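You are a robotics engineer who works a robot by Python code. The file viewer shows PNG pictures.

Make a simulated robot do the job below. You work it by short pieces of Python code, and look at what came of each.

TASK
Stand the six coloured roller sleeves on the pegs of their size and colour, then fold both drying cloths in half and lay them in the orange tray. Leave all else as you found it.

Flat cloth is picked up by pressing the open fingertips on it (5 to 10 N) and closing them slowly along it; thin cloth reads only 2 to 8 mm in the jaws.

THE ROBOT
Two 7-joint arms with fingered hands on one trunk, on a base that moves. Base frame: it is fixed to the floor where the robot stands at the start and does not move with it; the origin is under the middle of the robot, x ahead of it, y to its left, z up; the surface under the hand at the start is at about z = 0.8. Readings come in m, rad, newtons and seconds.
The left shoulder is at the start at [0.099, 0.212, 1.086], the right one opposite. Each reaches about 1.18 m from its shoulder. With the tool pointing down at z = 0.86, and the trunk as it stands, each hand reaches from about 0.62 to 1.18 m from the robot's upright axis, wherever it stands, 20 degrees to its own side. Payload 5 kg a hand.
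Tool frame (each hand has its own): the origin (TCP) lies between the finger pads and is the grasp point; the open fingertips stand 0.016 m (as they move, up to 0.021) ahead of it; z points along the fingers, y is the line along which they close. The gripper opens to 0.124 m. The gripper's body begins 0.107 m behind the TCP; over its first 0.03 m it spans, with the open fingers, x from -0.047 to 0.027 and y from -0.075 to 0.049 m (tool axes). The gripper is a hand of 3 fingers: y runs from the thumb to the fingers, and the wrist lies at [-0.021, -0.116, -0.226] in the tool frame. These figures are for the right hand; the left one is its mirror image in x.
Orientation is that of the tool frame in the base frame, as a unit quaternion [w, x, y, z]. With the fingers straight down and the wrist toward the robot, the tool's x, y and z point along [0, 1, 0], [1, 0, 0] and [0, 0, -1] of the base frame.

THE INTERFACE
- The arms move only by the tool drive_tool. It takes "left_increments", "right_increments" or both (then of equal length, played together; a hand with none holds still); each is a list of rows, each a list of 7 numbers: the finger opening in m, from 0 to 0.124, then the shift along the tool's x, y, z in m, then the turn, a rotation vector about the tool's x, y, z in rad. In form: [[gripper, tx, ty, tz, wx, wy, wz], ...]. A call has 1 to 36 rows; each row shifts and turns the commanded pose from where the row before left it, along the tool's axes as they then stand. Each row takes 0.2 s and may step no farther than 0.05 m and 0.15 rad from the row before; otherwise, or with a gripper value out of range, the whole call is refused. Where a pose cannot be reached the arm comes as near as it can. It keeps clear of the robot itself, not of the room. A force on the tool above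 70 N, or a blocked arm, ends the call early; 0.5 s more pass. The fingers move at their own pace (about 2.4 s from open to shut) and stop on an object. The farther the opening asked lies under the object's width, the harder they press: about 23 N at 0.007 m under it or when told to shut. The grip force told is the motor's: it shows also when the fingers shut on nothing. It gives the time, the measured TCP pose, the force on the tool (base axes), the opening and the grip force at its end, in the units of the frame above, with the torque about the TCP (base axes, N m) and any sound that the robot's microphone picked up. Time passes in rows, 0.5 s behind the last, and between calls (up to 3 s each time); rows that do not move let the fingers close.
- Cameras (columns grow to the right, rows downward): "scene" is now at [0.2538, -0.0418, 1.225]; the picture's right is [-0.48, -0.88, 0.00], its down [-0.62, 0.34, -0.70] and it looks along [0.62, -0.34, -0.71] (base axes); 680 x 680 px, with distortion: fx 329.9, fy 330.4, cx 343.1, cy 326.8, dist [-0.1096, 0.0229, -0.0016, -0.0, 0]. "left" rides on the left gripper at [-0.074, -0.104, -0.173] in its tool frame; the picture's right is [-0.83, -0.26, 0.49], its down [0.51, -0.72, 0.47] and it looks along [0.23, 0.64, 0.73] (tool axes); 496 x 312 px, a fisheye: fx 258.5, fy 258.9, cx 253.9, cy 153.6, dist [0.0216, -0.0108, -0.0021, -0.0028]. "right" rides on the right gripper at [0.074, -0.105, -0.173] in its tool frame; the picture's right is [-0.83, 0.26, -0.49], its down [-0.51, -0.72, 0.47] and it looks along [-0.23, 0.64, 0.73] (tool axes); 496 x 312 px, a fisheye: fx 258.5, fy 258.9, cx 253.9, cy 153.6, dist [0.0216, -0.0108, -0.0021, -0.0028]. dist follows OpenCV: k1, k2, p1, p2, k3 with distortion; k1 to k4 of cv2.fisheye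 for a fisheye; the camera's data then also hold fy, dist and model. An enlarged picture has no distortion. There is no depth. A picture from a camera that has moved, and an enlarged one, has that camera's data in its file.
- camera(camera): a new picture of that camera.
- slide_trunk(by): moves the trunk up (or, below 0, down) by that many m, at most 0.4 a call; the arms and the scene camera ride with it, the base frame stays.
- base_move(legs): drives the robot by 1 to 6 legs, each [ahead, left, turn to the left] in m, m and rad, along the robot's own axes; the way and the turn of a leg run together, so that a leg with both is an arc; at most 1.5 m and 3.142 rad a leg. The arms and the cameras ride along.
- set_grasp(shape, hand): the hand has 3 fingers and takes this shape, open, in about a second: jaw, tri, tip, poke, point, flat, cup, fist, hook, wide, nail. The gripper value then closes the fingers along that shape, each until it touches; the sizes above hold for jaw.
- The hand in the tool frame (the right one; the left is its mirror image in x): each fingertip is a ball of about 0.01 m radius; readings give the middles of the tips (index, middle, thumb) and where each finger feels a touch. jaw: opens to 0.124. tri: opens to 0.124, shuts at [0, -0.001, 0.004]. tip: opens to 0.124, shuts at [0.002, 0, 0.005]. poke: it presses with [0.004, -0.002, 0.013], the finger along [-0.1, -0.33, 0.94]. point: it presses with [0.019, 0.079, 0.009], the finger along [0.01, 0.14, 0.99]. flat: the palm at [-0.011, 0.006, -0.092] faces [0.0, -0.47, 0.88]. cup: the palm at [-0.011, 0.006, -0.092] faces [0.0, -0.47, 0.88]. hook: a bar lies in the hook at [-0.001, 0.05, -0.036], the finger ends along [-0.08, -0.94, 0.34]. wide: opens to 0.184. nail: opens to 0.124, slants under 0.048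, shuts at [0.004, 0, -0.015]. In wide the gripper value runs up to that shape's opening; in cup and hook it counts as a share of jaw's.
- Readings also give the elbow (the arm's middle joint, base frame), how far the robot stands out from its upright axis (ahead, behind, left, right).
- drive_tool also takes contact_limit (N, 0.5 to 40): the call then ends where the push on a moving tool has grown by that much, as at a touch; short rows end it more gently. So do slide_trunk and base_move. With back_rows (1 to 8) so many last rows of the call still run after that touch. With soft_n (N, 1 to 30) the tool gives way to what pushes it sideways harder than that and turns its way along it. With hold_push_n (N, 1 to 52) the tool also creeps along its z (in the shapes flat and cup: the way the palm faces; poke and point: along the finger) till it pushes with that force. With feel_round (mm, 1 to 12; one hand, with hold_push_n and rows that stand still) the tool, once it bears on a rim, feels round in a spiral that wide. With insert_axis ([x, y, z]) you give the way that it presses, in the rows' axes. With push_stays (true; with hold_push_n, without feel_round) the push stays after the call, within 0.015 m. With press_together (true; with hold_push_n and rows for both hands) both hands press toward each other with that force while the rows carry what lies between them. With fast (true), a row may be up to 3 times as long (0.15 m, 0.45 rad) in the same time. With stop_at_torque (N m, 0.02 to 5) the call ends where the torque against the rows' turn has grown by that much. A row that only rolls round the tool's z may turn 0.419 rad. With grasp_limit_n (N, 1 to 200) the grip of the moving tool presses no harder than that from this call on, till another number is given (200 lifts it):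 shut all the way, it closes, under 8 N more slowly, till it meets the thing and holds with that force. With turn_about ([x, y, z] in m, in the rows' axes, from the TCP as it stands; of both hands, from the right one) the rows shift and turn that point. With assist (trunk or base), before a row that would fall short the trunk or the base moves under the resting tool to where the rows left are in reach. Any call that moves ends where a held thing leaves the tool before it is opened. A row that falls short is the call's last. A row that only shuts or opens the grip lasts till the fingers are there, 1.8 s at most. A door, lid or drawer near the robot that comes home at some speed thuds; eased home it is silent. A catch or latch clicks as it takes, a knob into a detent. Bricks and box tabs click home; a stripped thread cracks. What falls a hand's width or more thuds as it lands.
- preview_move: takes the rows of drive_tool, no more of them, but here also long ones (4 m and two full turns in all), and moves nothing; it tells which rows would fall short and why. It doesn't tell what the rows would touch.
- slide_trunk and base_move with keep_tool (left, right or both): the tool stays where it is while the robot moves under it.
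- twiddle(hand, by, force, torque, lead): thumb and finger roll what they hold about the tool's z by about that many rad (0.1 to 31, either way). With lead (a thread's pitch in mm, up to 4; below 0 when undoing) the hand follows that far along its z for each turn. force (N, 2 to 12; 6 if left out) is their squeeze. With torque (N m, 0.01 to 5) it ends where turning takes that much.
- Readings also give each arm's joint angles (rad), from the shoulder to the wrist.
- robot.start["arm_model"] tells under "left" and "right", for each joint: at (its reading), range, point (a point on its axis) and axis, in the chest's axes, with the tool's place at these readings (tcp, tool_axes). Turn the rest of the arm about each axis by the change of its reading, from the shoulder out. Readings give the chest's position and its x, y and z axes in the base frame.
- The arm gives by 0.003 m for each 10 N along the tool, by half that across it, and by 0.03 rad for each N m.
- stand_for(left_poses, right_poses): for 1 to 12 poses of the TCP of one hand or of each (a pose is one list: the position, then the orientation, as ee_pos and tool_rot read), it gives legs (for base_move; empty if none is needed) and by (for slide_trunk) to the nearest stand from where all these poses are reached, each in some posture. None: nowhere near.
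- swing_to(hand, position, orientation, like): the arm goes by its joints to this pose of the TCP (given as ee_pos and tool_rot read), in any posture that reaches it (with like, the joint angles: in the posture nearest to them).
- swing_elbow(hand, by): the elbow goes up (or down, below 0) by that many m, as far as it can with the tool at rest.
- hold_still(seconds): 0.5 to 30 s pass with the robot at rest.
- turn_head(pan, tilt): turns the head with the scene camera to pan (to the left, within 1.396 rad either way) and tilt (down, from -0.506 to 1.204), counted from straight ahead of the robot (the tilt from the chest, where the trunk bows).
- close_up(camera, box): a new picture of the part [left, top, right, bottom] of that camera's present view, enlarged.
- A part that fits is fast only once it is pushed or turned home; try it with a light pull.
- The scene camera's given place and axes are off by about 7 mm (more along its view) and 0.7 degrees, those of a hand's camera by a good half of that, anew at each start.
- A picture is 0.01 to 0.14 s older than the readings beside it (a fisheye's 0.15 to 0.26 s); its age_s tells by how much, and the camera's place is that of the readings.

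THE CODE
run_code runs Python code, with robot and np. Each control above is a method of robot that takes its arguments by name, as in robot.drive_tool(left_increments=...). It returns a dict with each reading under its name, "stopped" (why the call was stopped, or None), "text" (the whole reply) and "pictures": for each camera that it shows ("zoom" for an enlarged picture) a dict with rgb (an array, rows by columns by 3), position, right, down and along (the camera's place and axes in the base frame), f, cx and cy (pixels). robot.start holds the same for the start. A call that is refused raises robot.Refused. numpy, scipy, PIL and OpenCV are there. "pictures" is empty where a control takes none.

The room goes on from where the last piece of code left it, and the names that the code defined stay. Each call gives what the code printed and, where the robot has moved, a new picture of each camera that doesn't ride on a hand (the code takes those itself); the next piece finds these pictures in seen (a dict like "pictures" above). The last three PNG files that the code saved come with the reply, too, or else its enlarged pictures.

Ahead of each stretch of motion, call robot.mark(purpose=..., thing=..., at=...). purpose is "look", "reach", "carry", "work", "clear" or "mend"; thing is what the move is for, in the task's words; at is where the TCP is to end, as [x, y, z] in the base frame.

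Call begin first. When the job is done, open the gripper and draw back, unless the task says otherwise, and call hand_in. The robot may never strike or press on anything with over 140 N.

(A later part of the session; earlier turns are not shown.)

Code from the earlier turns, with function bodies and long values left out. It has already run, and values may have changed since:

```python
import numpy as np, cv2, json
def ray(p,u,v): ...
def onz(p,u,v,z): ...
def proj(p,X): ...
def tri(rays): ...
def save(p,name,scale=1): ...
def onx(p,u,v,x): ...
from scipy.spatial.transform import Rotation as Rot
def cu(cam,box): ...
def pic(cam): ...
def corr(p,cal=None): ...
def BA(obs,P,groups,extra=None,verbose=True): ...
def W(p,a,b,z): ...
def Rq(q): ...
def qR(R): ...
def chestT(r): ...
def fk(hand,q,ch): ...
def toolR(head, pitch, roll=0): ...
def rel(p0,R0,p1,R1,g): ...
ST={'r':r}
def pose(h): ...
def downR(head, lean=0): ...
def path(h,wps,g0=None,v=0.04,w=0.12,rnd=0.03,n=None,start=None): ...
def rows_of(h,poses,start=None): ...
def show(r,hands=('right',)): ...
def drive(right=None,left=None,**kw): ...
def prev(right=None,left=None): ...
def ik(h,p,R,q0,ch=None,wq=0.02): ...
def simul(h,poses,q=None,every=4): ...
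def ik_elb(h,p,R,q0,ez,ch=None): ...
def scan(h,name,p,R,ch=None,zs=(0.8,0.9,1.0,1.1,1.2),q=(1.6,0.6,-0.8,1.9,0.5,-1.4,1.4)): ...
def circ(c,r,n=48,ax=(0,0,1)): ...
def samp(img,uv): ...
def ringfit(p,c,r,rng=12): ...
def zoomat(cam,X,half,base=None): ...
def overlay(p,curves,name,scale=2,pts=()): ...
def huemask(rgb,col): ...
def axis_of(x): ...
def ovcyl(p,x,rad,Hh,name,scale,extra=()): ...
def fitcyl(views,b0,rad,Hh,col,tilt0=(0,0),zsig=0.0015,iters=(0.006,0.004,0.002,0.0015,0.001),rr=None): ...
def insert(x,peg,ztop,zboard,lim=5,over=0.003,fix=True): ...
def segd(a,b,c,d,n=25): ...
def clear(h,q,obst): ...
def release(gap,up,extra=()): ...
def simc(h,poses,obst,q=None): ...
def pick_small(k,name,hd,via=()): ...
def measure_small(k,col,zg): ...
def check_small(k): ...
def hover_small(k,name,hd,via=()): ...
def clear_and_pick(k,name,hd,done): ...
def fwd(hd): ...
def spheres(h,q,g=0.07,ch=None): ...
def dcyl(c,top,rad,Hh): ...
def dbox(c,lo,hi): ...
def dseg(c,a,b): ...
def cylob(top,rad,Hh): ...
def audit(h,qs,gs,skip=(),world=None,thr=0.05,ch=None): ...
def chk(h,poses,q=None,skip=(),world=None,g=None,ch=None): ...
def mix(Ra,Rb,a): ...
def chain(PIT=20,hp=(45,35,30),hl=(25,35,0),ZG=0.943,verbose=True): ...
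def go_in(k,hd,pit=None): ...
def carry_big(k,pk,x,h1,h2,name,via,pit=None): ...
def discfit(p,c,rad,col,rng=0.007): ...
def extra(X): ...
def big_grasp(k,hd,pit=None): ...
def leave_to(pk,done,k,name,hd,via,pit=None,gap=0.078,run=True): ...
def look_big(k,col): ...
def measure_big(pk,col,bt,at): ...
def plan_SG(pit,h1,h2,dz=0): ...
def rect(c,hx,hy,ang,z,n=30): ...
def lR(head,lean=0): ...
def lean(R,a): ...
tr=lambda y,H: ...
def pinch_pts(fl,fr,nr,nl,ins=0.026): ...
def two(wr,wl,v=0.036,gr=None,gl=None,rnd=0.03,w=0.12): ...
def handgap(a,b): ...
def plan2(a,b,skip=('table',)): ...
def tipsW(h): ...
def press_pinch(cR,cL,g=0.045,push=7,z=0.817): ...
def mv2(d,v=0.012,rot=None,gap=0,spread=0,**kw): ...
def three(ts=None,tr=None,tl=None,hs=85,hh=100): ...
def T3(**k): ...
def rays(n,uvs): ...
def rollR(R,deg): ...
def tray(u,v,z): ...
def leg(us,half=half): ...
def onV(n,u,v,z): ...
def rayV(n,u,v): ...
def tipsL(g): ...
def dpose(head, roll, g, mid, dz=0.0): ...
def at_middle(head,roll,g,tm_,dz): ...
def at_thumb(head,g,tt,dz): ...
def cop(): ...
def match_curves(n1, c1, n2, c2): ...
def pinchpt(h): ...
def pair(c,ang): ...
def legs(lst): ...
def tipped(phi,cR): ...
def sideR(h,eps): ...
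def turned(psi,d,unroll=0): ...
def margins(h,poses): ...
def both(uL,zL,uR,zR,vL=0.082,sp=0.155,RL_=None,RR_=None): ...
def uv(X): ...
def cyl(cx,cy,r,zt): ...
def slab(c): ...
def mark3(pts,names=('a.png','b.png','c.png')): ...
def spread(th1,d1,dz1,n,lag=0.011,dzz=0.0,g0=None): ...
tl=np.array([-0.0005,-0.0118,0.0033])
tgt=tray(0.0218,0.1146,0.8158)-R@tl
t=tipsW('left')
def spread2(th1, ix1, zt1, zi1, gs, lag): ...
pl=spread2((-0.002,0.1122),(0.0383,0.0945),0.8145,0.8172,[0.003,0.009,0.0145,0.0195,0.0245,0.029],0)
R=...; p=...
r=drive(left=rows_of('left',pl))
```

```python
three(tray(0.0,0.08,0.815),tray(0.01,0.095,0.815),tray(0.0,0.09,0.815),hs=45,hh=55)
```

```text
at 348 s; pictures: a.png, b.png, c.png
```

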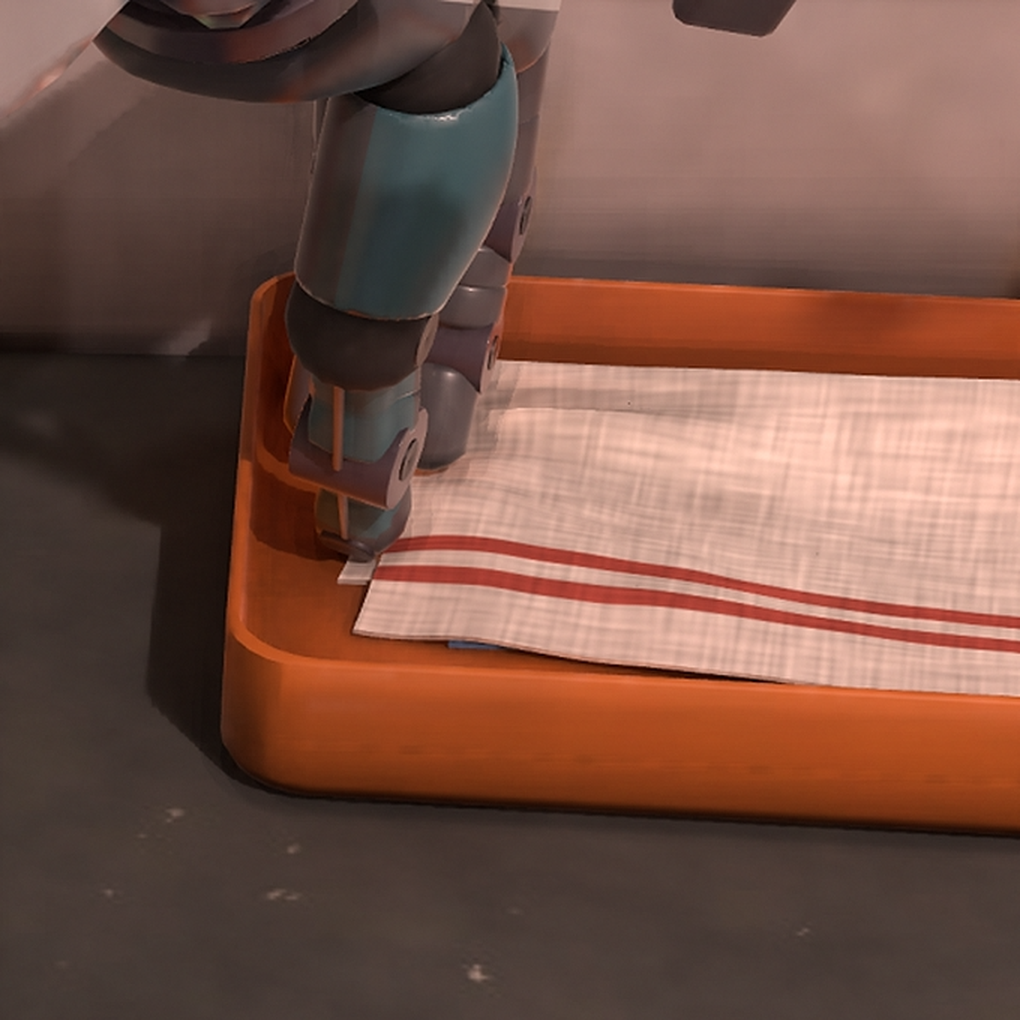

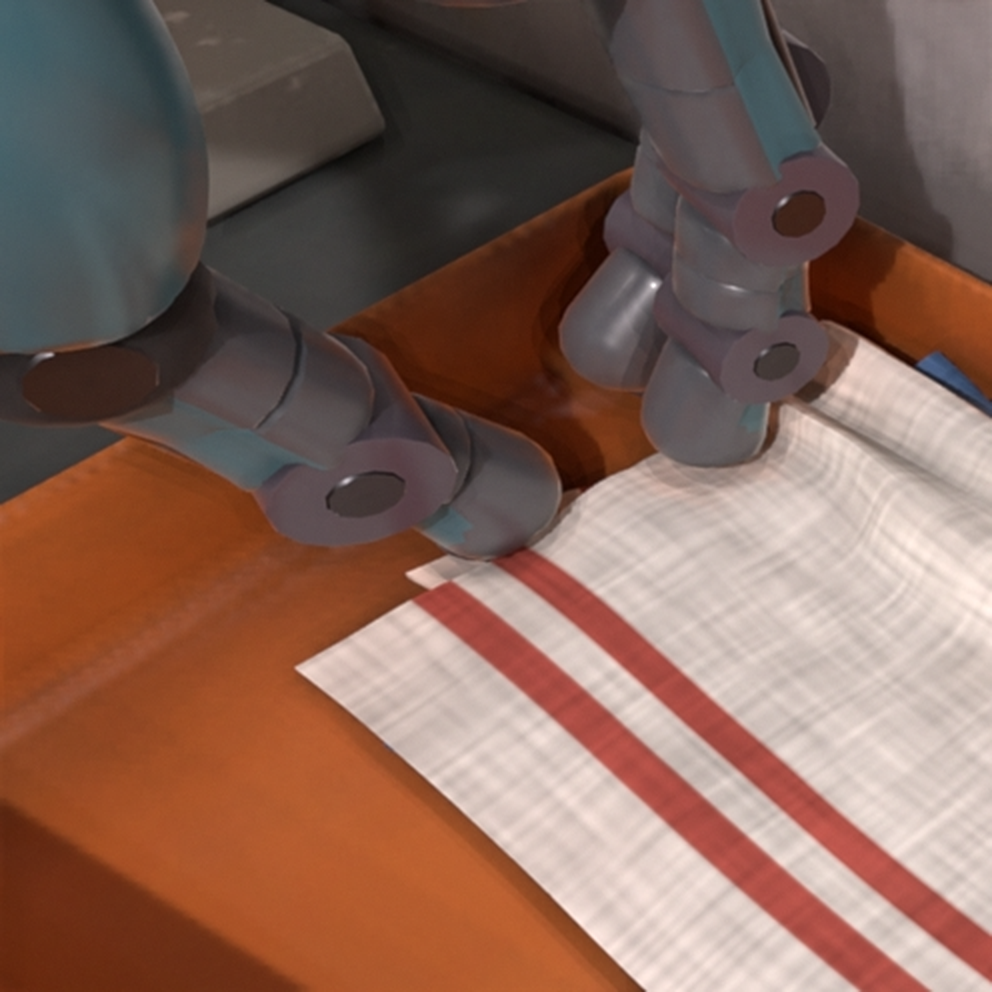

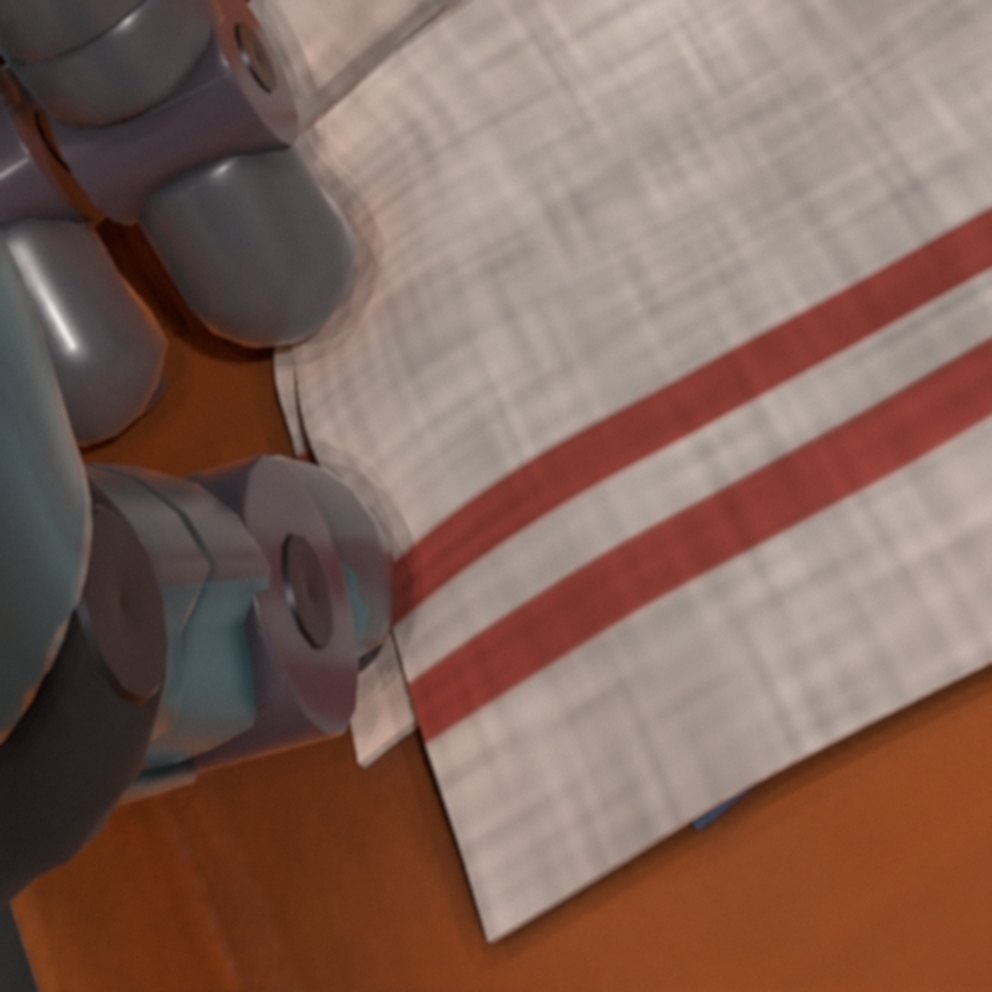

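```python
for k,a in dict(TL=dict(s=(352,632),r=(295,667),l=(490,941)),BL=dict(s=(337,582),r=(406,574),l=(363,766)),blueF=dict(s=(447,646),l=(697,828)),F=dict(s=(497,360),r=(826,321))).items():
    X,e=T3(**a);print(k,uv(X),e)
print('blue fold corner',[uv(onV('r',938,351,z)) for z in (0.805,0.81,0.815)])
three(tray(0,0.0,0.815),tray(0.0,-0.08,0.815),tray(0.0,-0.08,0.815),hs=75,hh=80)
```

```text
TL [-0.0306  0.114   0.8028] [0.3 0.3 0.3]
BL [-0.0096  0.1173  0.8021] [0.2 0.2 0.2]
blueF [-0.033   0.0934  0.8016] [0. 0.]
F [0.0545 0.0842 0.8274] [3.8 3.8]
blue fold corner [array([0.0799, 0.0853, 0.805 ]), array([0.0763, 0.0816, 0.81  ]), array([0.0727, 0.0779, 0.815 ])]
at 348 s; pictures: a.png, b.png, c.png
```

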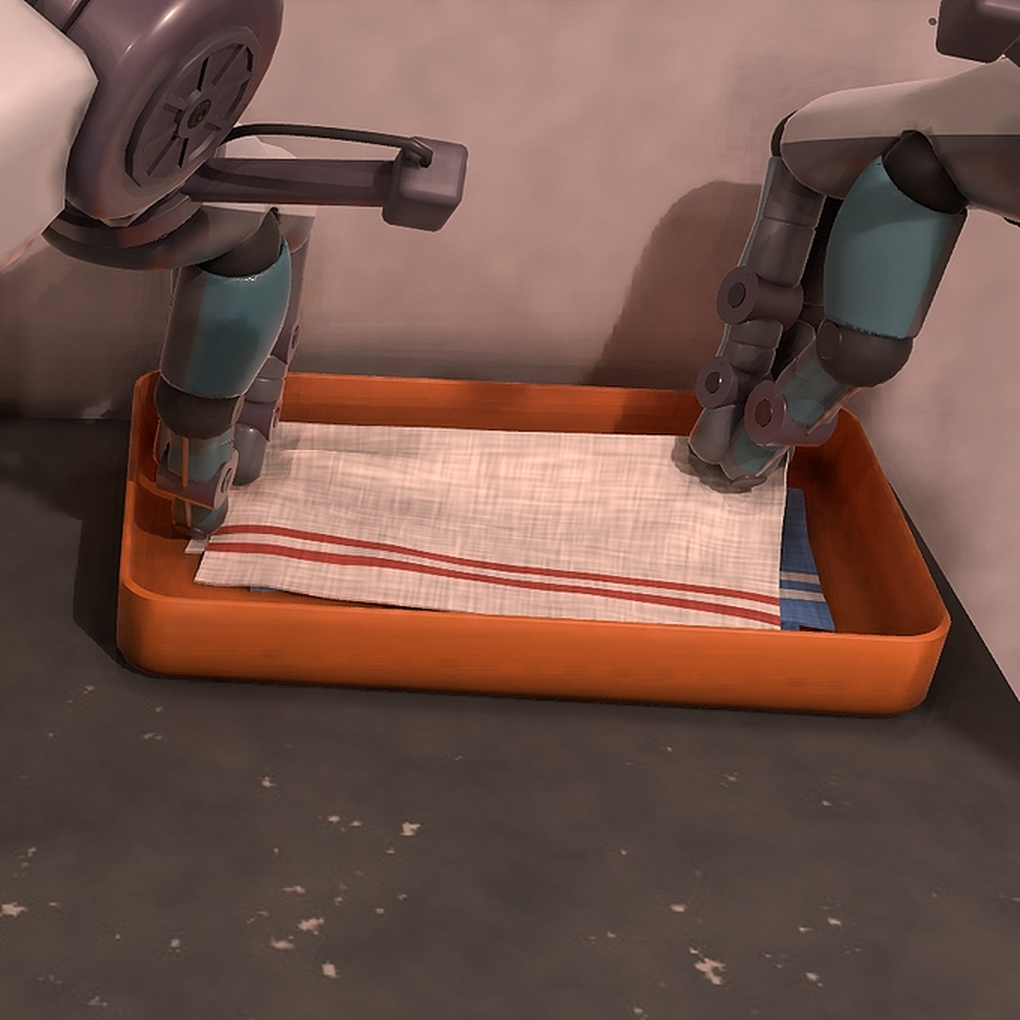

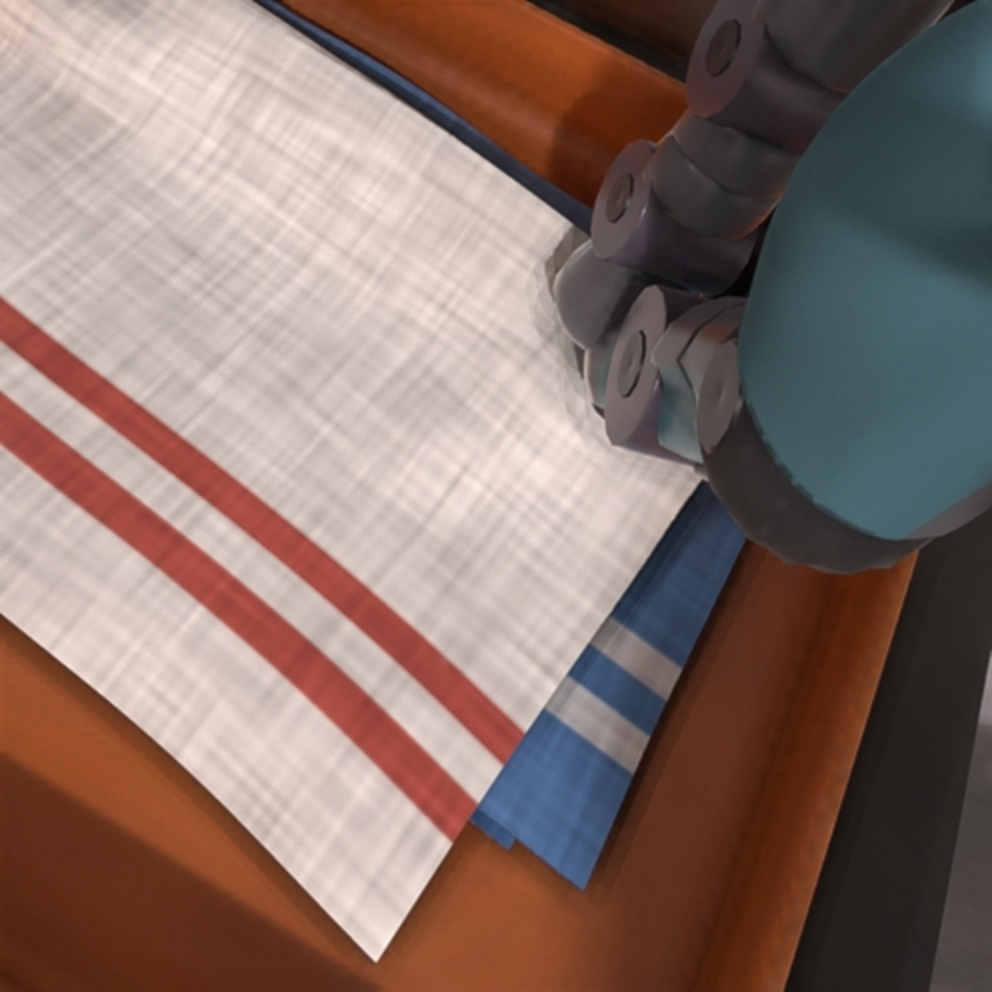

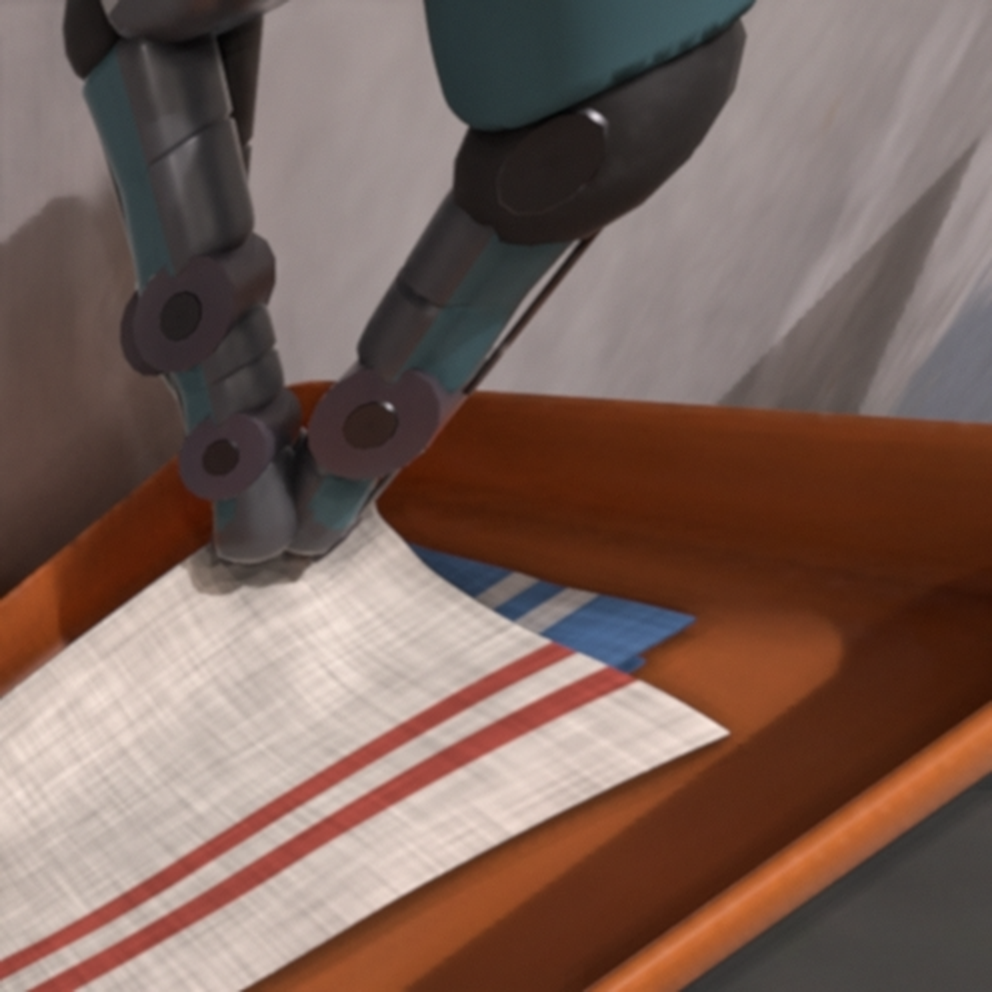

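```python
r=robot.camera(camera='scene')
print([k for k in r if k!='pictures'])
if 'left_fingertips' in r:
    ST['r']=r;print(r['left_finger_gap'],r['left_finger_force'],r['left_fingertips'],r.get('left_touch'));print([uv(t) for t in tipsW('left')]);cop()
for k,a in dict(TR=dict(r=(377,962),l=(730,733)),blueTR=dict(r=(584,890),l=(696,619)),blueBR=dict(r=(508,848),l=(645,662))).items():
    X,e=T3(**a);print(k,uv(X),e)
```

```text
['stopped', 'text', 'taken']
TR [-0.0654 -0.0925  0.8025] [0.4 0.4]
blueTR [-0.0453 -0.1154  0.8042] [0.4 0.4]
blueBR [-0.0454 -0.1027  0.8031] [0.3 0.3]
at 348 s; pictures: none, as the robot has not moved
```

```python
p,R=pose('left');h0=np.degrees(np.arctan2(R[1,1],R[0,1]));l0=np.degrees(np.arcsin(R[2,1]));print(h0,l0)
g0=0.029;ix=p+R@tipsL(g0)[0];print(uv(ix),uv(p+R@tipsL(g0)[2]))
pl=[];gs=[0.029,0.0345,0.040,0.046,0.052]
for k in range(1,5):
    s=k/4;Rk=R@downR(h0,l0).T@downR(h0+2.8*s,l0-1.7*s) if False else downR(h0+2.8*s,l0-1.7*s)@downR(h0,l0).T@R
    g=g0+0.023*s;pk=ix-Rk@tipsL(g)[0]+[0,0,-0.0003*s]
    pl.append((pk,Rk,gs[k-1]));print(uv(pk),[uv(pk+Rk@t) for t in tipsL(g)])
pl.append((pl[-1][0],pl[-1][1],gs[-1]))
robot.mark(purpose='work',thing='white drying cloth',at=[float(x) for x in pl[-1][0]])
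r=drive(left=rows_of('left',pl))
print([uv(t) for t in tipsW('left')]);cop();print(r['left_fingertips'])
```

```text
-16.60397603783427 4.998045142901678
[0.0425 0.0938 0.8201] [-0.0044  0.1134  0.817 ]
[0.0166 0.1081 0.8228] [array([0.0425, 0.0938, 0.82  ]), array([0.0471, 0.1182, 0.8196]), array([-0.0102,  0.114 ,  0.8169])]
[0.0137 0.1083 0.8227] [array([0.0425, 0.0938, 0.8199]), array([0.0468, 0.1183, 0.8195]), array([-0.0161,  0.1144,  0.8168])]
[0.0107 0.1084 0.8227] [array([0.0425, 0.0938, 0.8199]), array([0.0465, 0.1183, 0.8194]), array([-0.022 ,  0.1147,  0.8168])]
[0.0077 0.1085 0.8227] [array([0.0425, 0.0938, 0.8198]), array([0.0462, 0.1184, 0.8194]), array([-0.028 ,  0.1149,  0.8169])]
t 350.5 stopped: None
left pos [0.9786, -0.3615, 0.8215] rot [0.021, 0.785, 0.619, 0.016] F [-0.6, -0.1, 5.7] gap 0.0511 grip 13.7 elbow [0.5559, -0.0079, 0.942] q [1.862, 0.206, -1.066, 1.208, 0.688, -1.253, 0.635]
   left_touch : [None, None, [-0.0056, -0.0414, 0.0165]]
   left joints allow a turn about the tool's z of : [1.396, -1.571]
[array([0.0365, 0.0959, 0.818 ]), array([0.0428, 0.1198, 0.8188]), array([-0.0283,  0.1153,  0.8164])]
right [ 0.4  0.2 -0.1] [-0.01 -0.01  0.01] cop -0.036 0.132 [[0.9774, -0.5494, 0.8442], [0.9839, -0.5711, 0.836], [0.9718, -0.5595, 0.8426]]
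left [-0.6 -0.1  5.7] [0.02 0.2  0.02] cop -0.033 0.004 [[1.0066, -0.3771, 0.818], [1.0147, -0.3537, 0.8188], [0.9435, -0.3529, 0.8164]]
[[-0.0086, 0.0306, 0.0051], [0.016, 0.0331, 0.0044], [0.0002, -0.0364, 0.0032]]
at 351 s; pictures: scene
```

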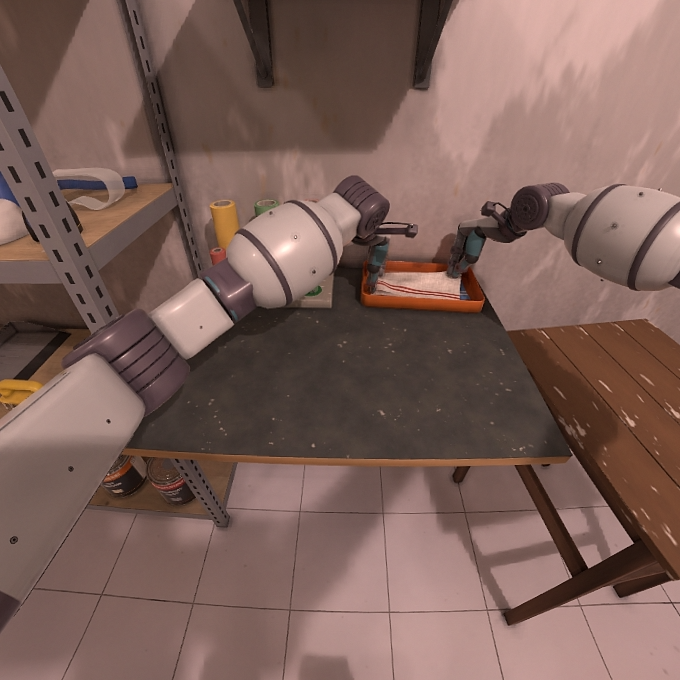

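```python
three(tray(0.0,0.06,0.815),tray(0.0,0.085,0.815),tray(-0.01,0.08,0.815),hs=55,hh=65)
```

```text
at 351 s; pictures: a.png, b.png, c.png
```

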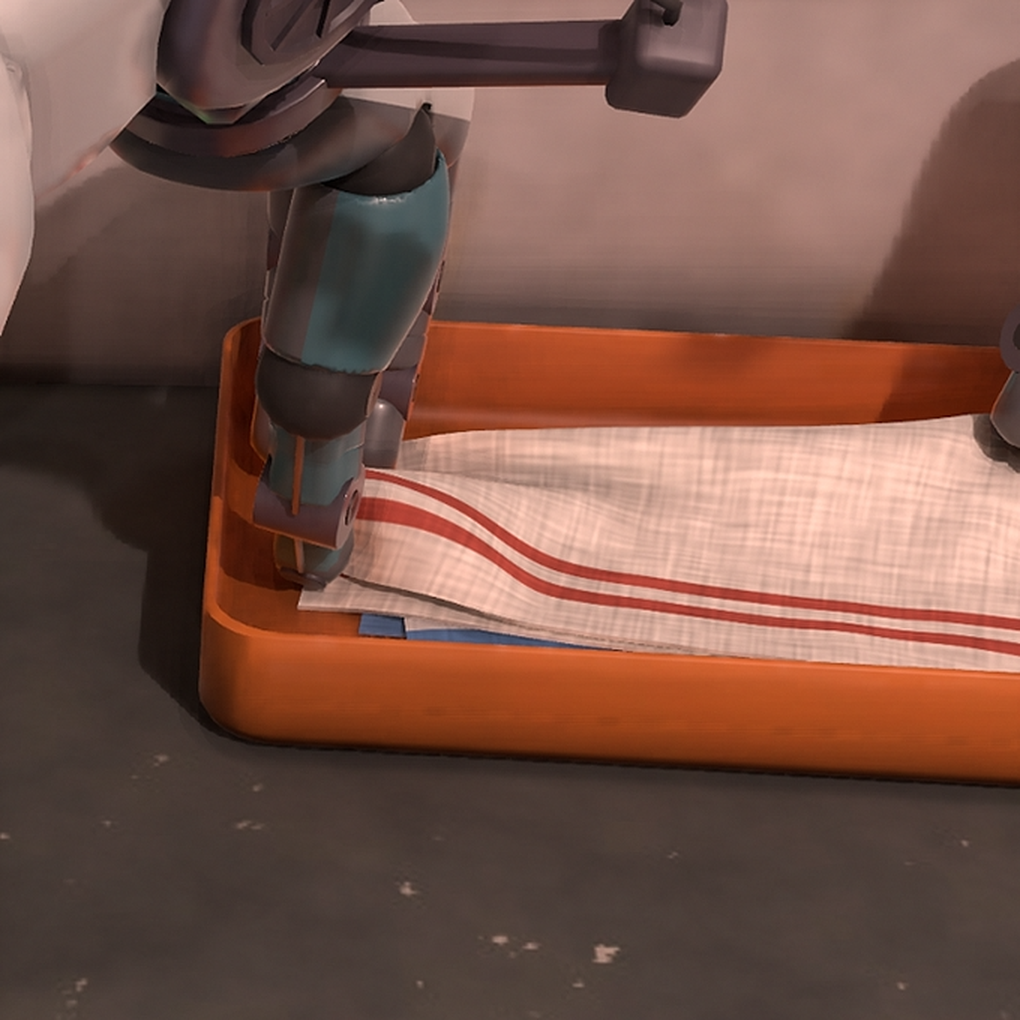

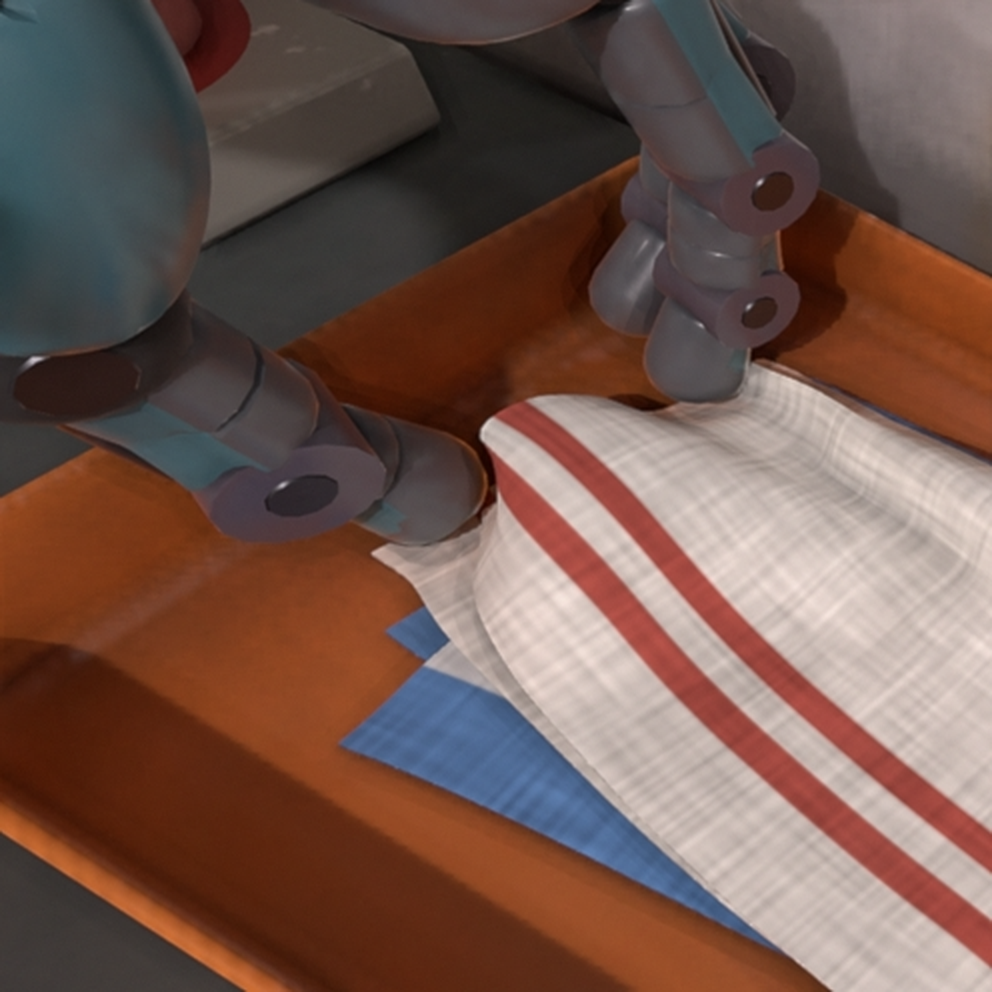

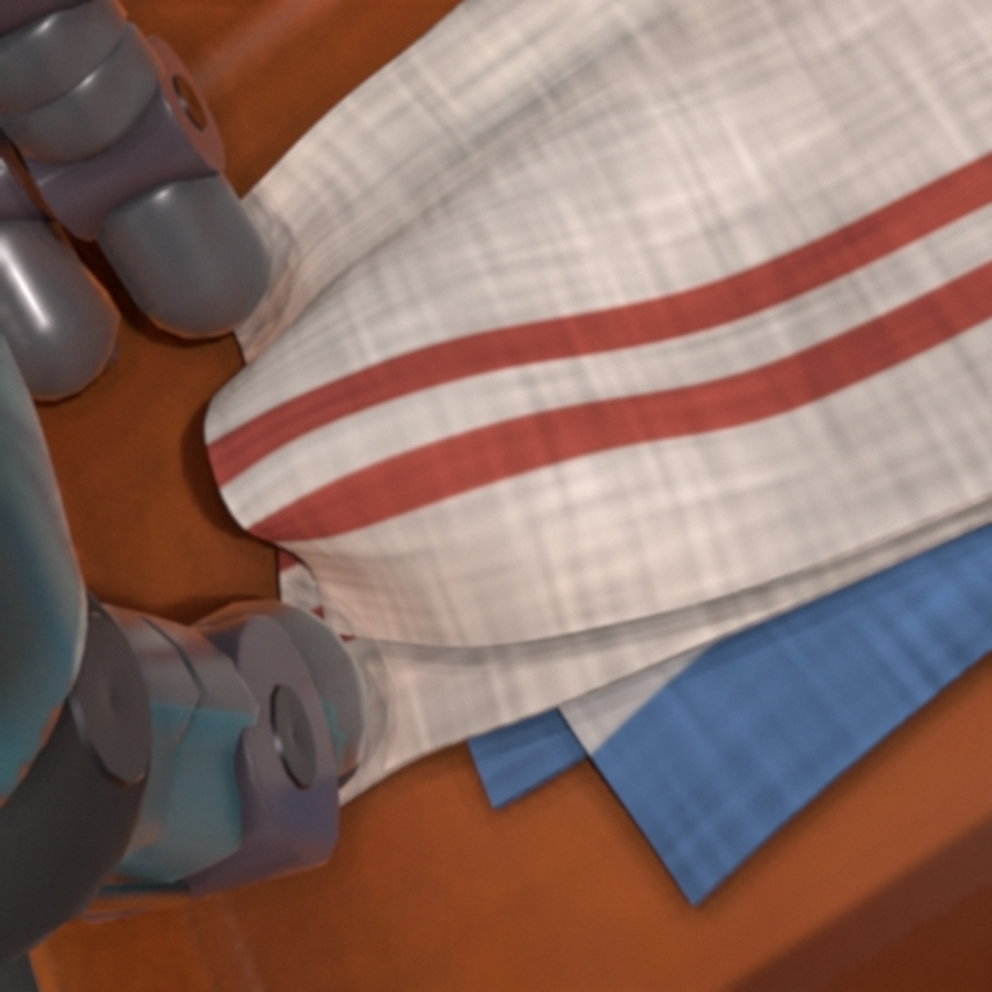

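```python
for k,a in dict(BL=dict(s=(297,607),r=(371,554)),blueBL=dict(s=(358,634),r=(387,631),l=(493,809)),blueTL=dict(r=(339,743),l=(693,906)),TL=dict(s=(341,574),r=(481,527),l=(345,635)),
    st2far=dict(r=(526,401),l=(206,447)),st2near=dict(r=(497,416),l=(219,489)),st1far=dict(r=(487,444),l=(246,530)),st1near=dict(r=(497,488),l=(275,545)),valley=dict(r=(665,407),l=(245,362)),F=dict(s=(400,439),r=(755,360),l=(242,200))).items():
    X,e=T3(**a);print(k,uv(X),e)
```

```text
BL [-0.0283  0.1161  0.8022] [0.2 0.2]
blueBL [-0.0379  0.1     0.8014] [0.4 0.6 0.8]
blueTL [-0.0573  0.0859  0.804 ] [0.4 0.4]
TL [-0.0137  0.1046  0.8045] [0.3 1.  1.3]
st2far [0.003  0.1027 0.828 ] [0.5 0.5]
st2near [-0.0025  0.1035  0.8279] [0.4 0.4]
st1far [-0.006   0.104   0.8231] [0.7 0.7]
st1near [-0.0077  0.1026  0.816 ] [3.1 3.1]
valley [0.0258 0.0996 0.807 ] [0.4 0.4]
F [0.0414 0.0883 0.8152] [0.3 0.2 0.4]
at 351 s; pictures: none, as the robot has not moved
```

```python
three(tray(0.03,0.06,0.815),tray(0.035,0.075,0.815),tray(0.035,0.075,0.815),hs=35,hh=35)
```

```text
at 351 s; pictures: a.png, b.png, c.png
```

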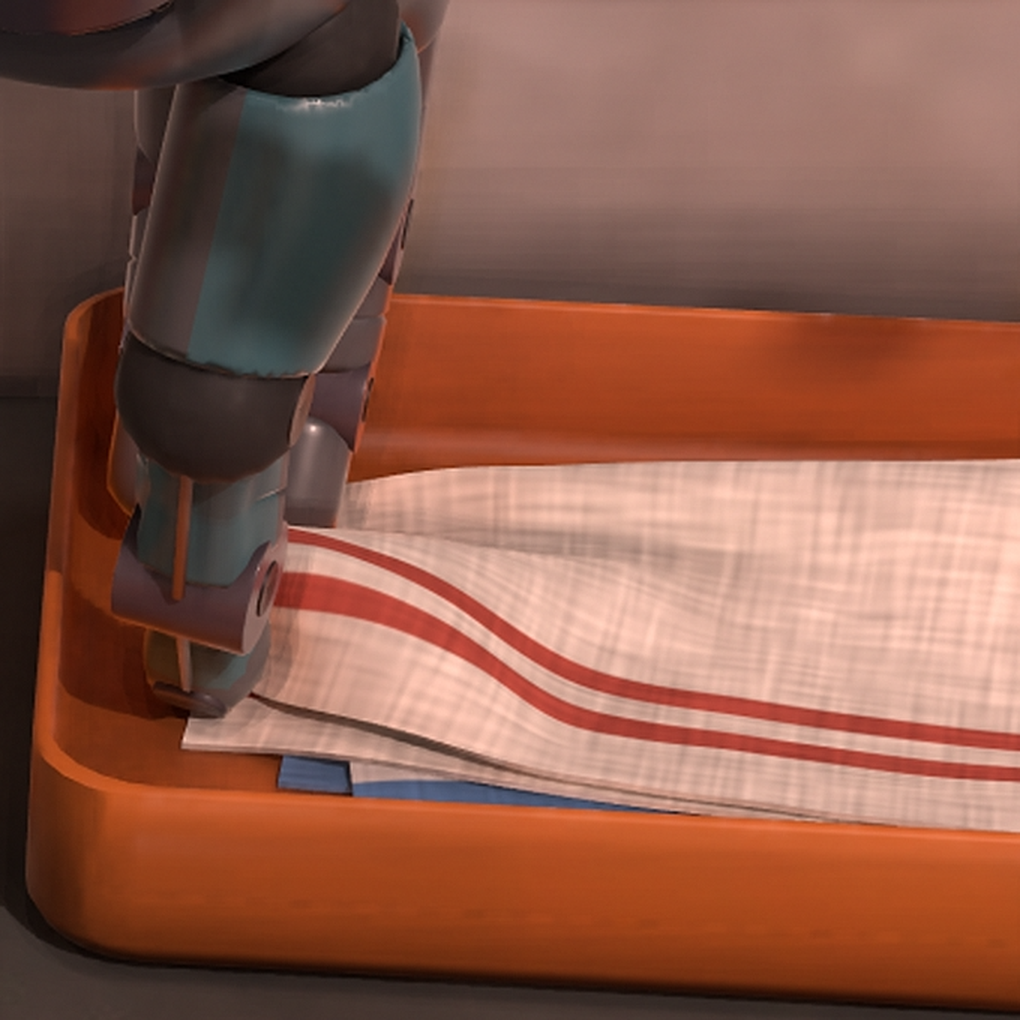

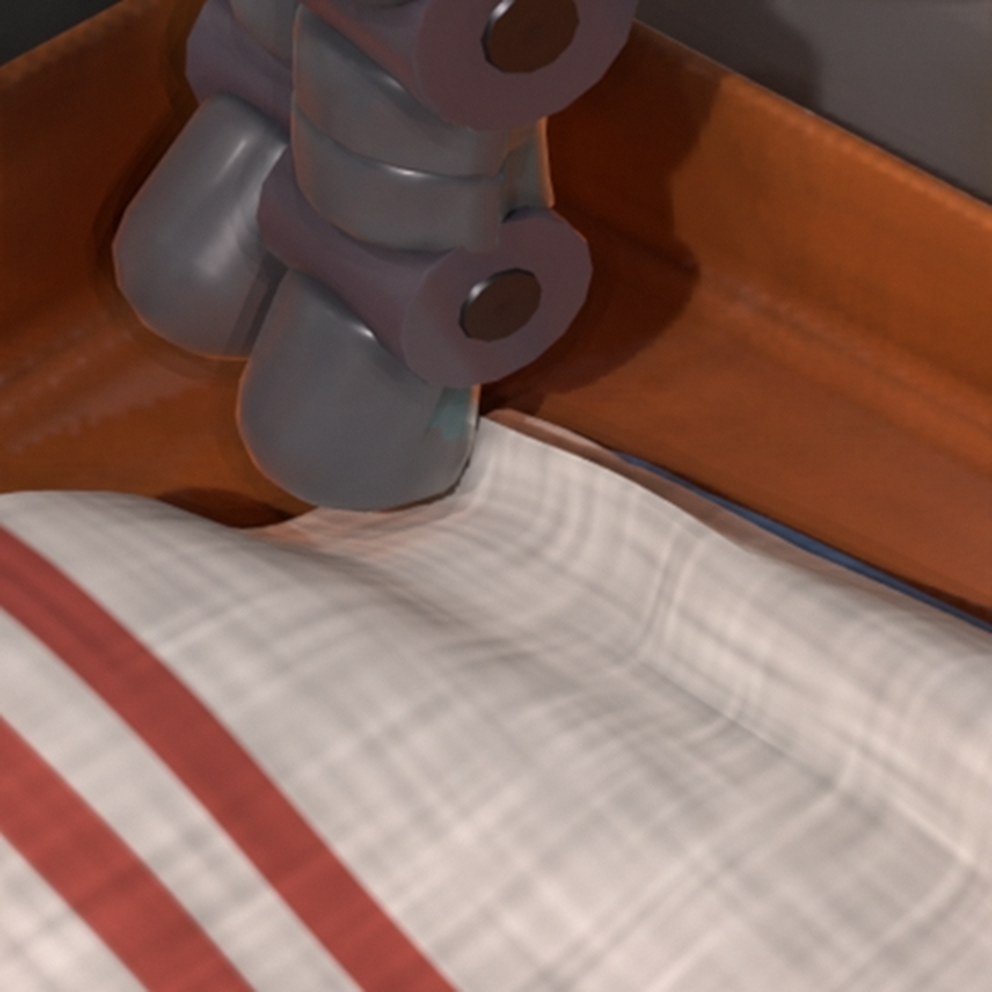

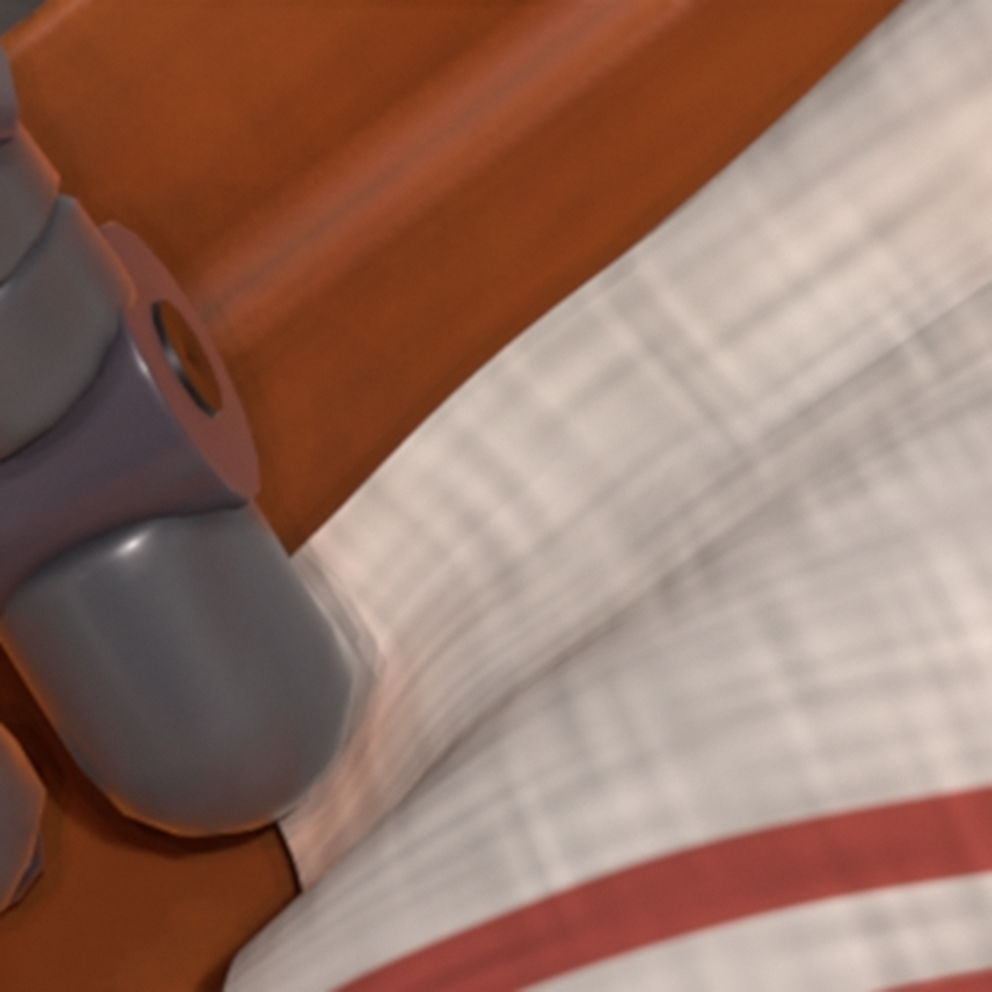

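```python
p,R=pose('left');g0=0.048
print([uv(p+R@t) for t in tipsL(g0)],np.degrees(np.arctan2(R[1,1],R[0,1])),np.degrees(np.arcsin(R[2,1])))
zt=(p+R@tipsL(g0)[2])[2];th=uv(p+R@tipsL(g0)[2])
pA,RA_=at_thumb(-16.0,g0,tray(th[0],th[1],zt),0.8167-zt)
pB,RB2=at_thumb(-16.5,0.068,tray(th[0]-0.007,th[1],zt-0.0003),0.8165-zt+0.0003)
print([uv(pA+RA_@t) for t in tipsL(g0)],[uv(pB+RB2@t) for t in tipsL(0.068)],uv(p),uv(pA),uv(pB))
pl=[(pA,RA_,0.052),((pA+pB)/2,RB2,0.052),(pB,RB2,0.072),(pB,RB2,0.072),(pB,RB2,0.072)]
chk('left',pl);print(np.round(rows_of('left',pl),4))
```

```text
[array([0.0403, 0.0951, 0.8183]), array([0.0439, 0.1198, 0.8179]), array([-0.0263,  0.1152,  0.816 ])] -13.484636169789322 3.0251109765793798
[array([0.0394, 0.0922, 0.8167]), array([0.0441, 0.1167, 0.8163]), array([-0.0263,  0.1152,  0.816 ])] [array([0.0518, 0.0874, 0.8165]), array([0.0566, 0.1118, 0.8161]), array([-0.0333,  0.1152,  0.8157])] [0.0074 0.1094 0.8215] [0.0073 0.1078 0.8207] [0.01   0.1054 0.8204]
  near: {'table': (0.005, 'tip', 3), 'wall': (0.017, 'pip', 5)} | joint margin 0.59 j2 | max step 0.07 | q [ 1.88  0.19 -1.06  1.15  0.74 -1.24  0.55] elb [ 0.55 -0.01  0.95]
[[ 0.052  -0.0015  0.0001  0.0008  0.0236 -0.0009  0.0439]
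 [ 0.052  -0.0009  0.0016  0.0002  0.0054 -0.0002  0.0087]
 [ 0.072  -0.0009  0.0016  0.0002  0.      0.      0.    ]
 [ 0.072   0.      0.      0.      0.      0.      0.    ]
 [ 0.072   0.      0.      0.      0.      0.      0.    ]]
at 351 s; pictures: none, as the robot has not moved
```

```python
pl=[(pA,RA_,0.052),((pA+pB)/2,RB2,0.052),(pB,RB2,0.072),(pB,RB2,0.072)]
robot.mark(purpose='work',thing='white drying cloth',at=[float(x) for x in pB])
r=drive(left=rows_of('left',pl))
print([uv(t) for t in tipsW('left')]);cop();print(r['left_fingertips'])
```

```text
t 352.1 stopped: None
left pos [0.9778, -0.3655, 0.8208] rot [0.013, 0.802, 0.597, 0.008] F [-4.4, 0.2, 6.0] gap 0.0713 grip 0.1 elbow [0.5548, -0.0111, 0.948] q [1.871, 0.194, -1.061, 1.171, 0.738, -1.243, 0.559]
   left_touch : [None, [0.0167, 0.071, -0.0119], [-0.005, -0.0549, 0.0147]]
   left joints allow a turn about the tool's z of : [1.222, -1.571]
[array([0.0519, 0.0864, 0.8173]), array([0.0513, 0.1107, 0.8179]), array([-0.0402,  0.1159,  0.8157])]
right [-0.8  0.6  0.3] [-0.05 -0.01 -0.02] cop 0.076 -0.199 [[0.9769, -0.5497, 0.8444], [0.9834, -0.5715, 0.8362], [0.9713, -0.5597, 0.8428]]
left [-4.4  0.2  6. ] [0.02 0.11 0.03] cop -0.007 0.003 [[1.0212, -0.3877, 0.8173], [1.0225, -0.3634, 0.8179], [0.9316, -0.3514, 0.8157]]
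[[-0.0088, 0.0478, 0.005], [0.0148, 0.0421, 0.0041], [0.0003, -0.0484, 0.0036]]
at 352 s; pictures: scene
```

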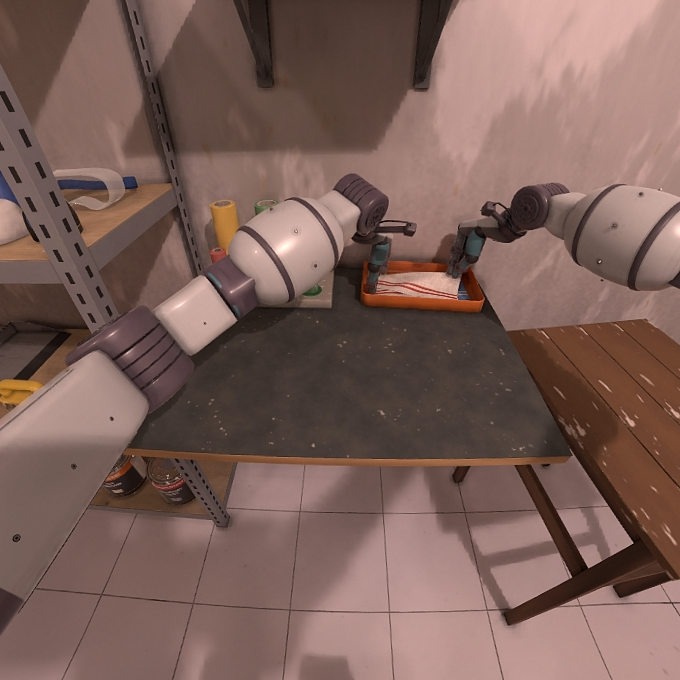

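```python
three(tray(0.0,0.06,0.815),tray(0.0,0.085,0.815),tray(-0.0,0.08,0.815),hs=55,hh=70)
```

```text
at 352 s; pictures: a.png, b.png, c.png
```

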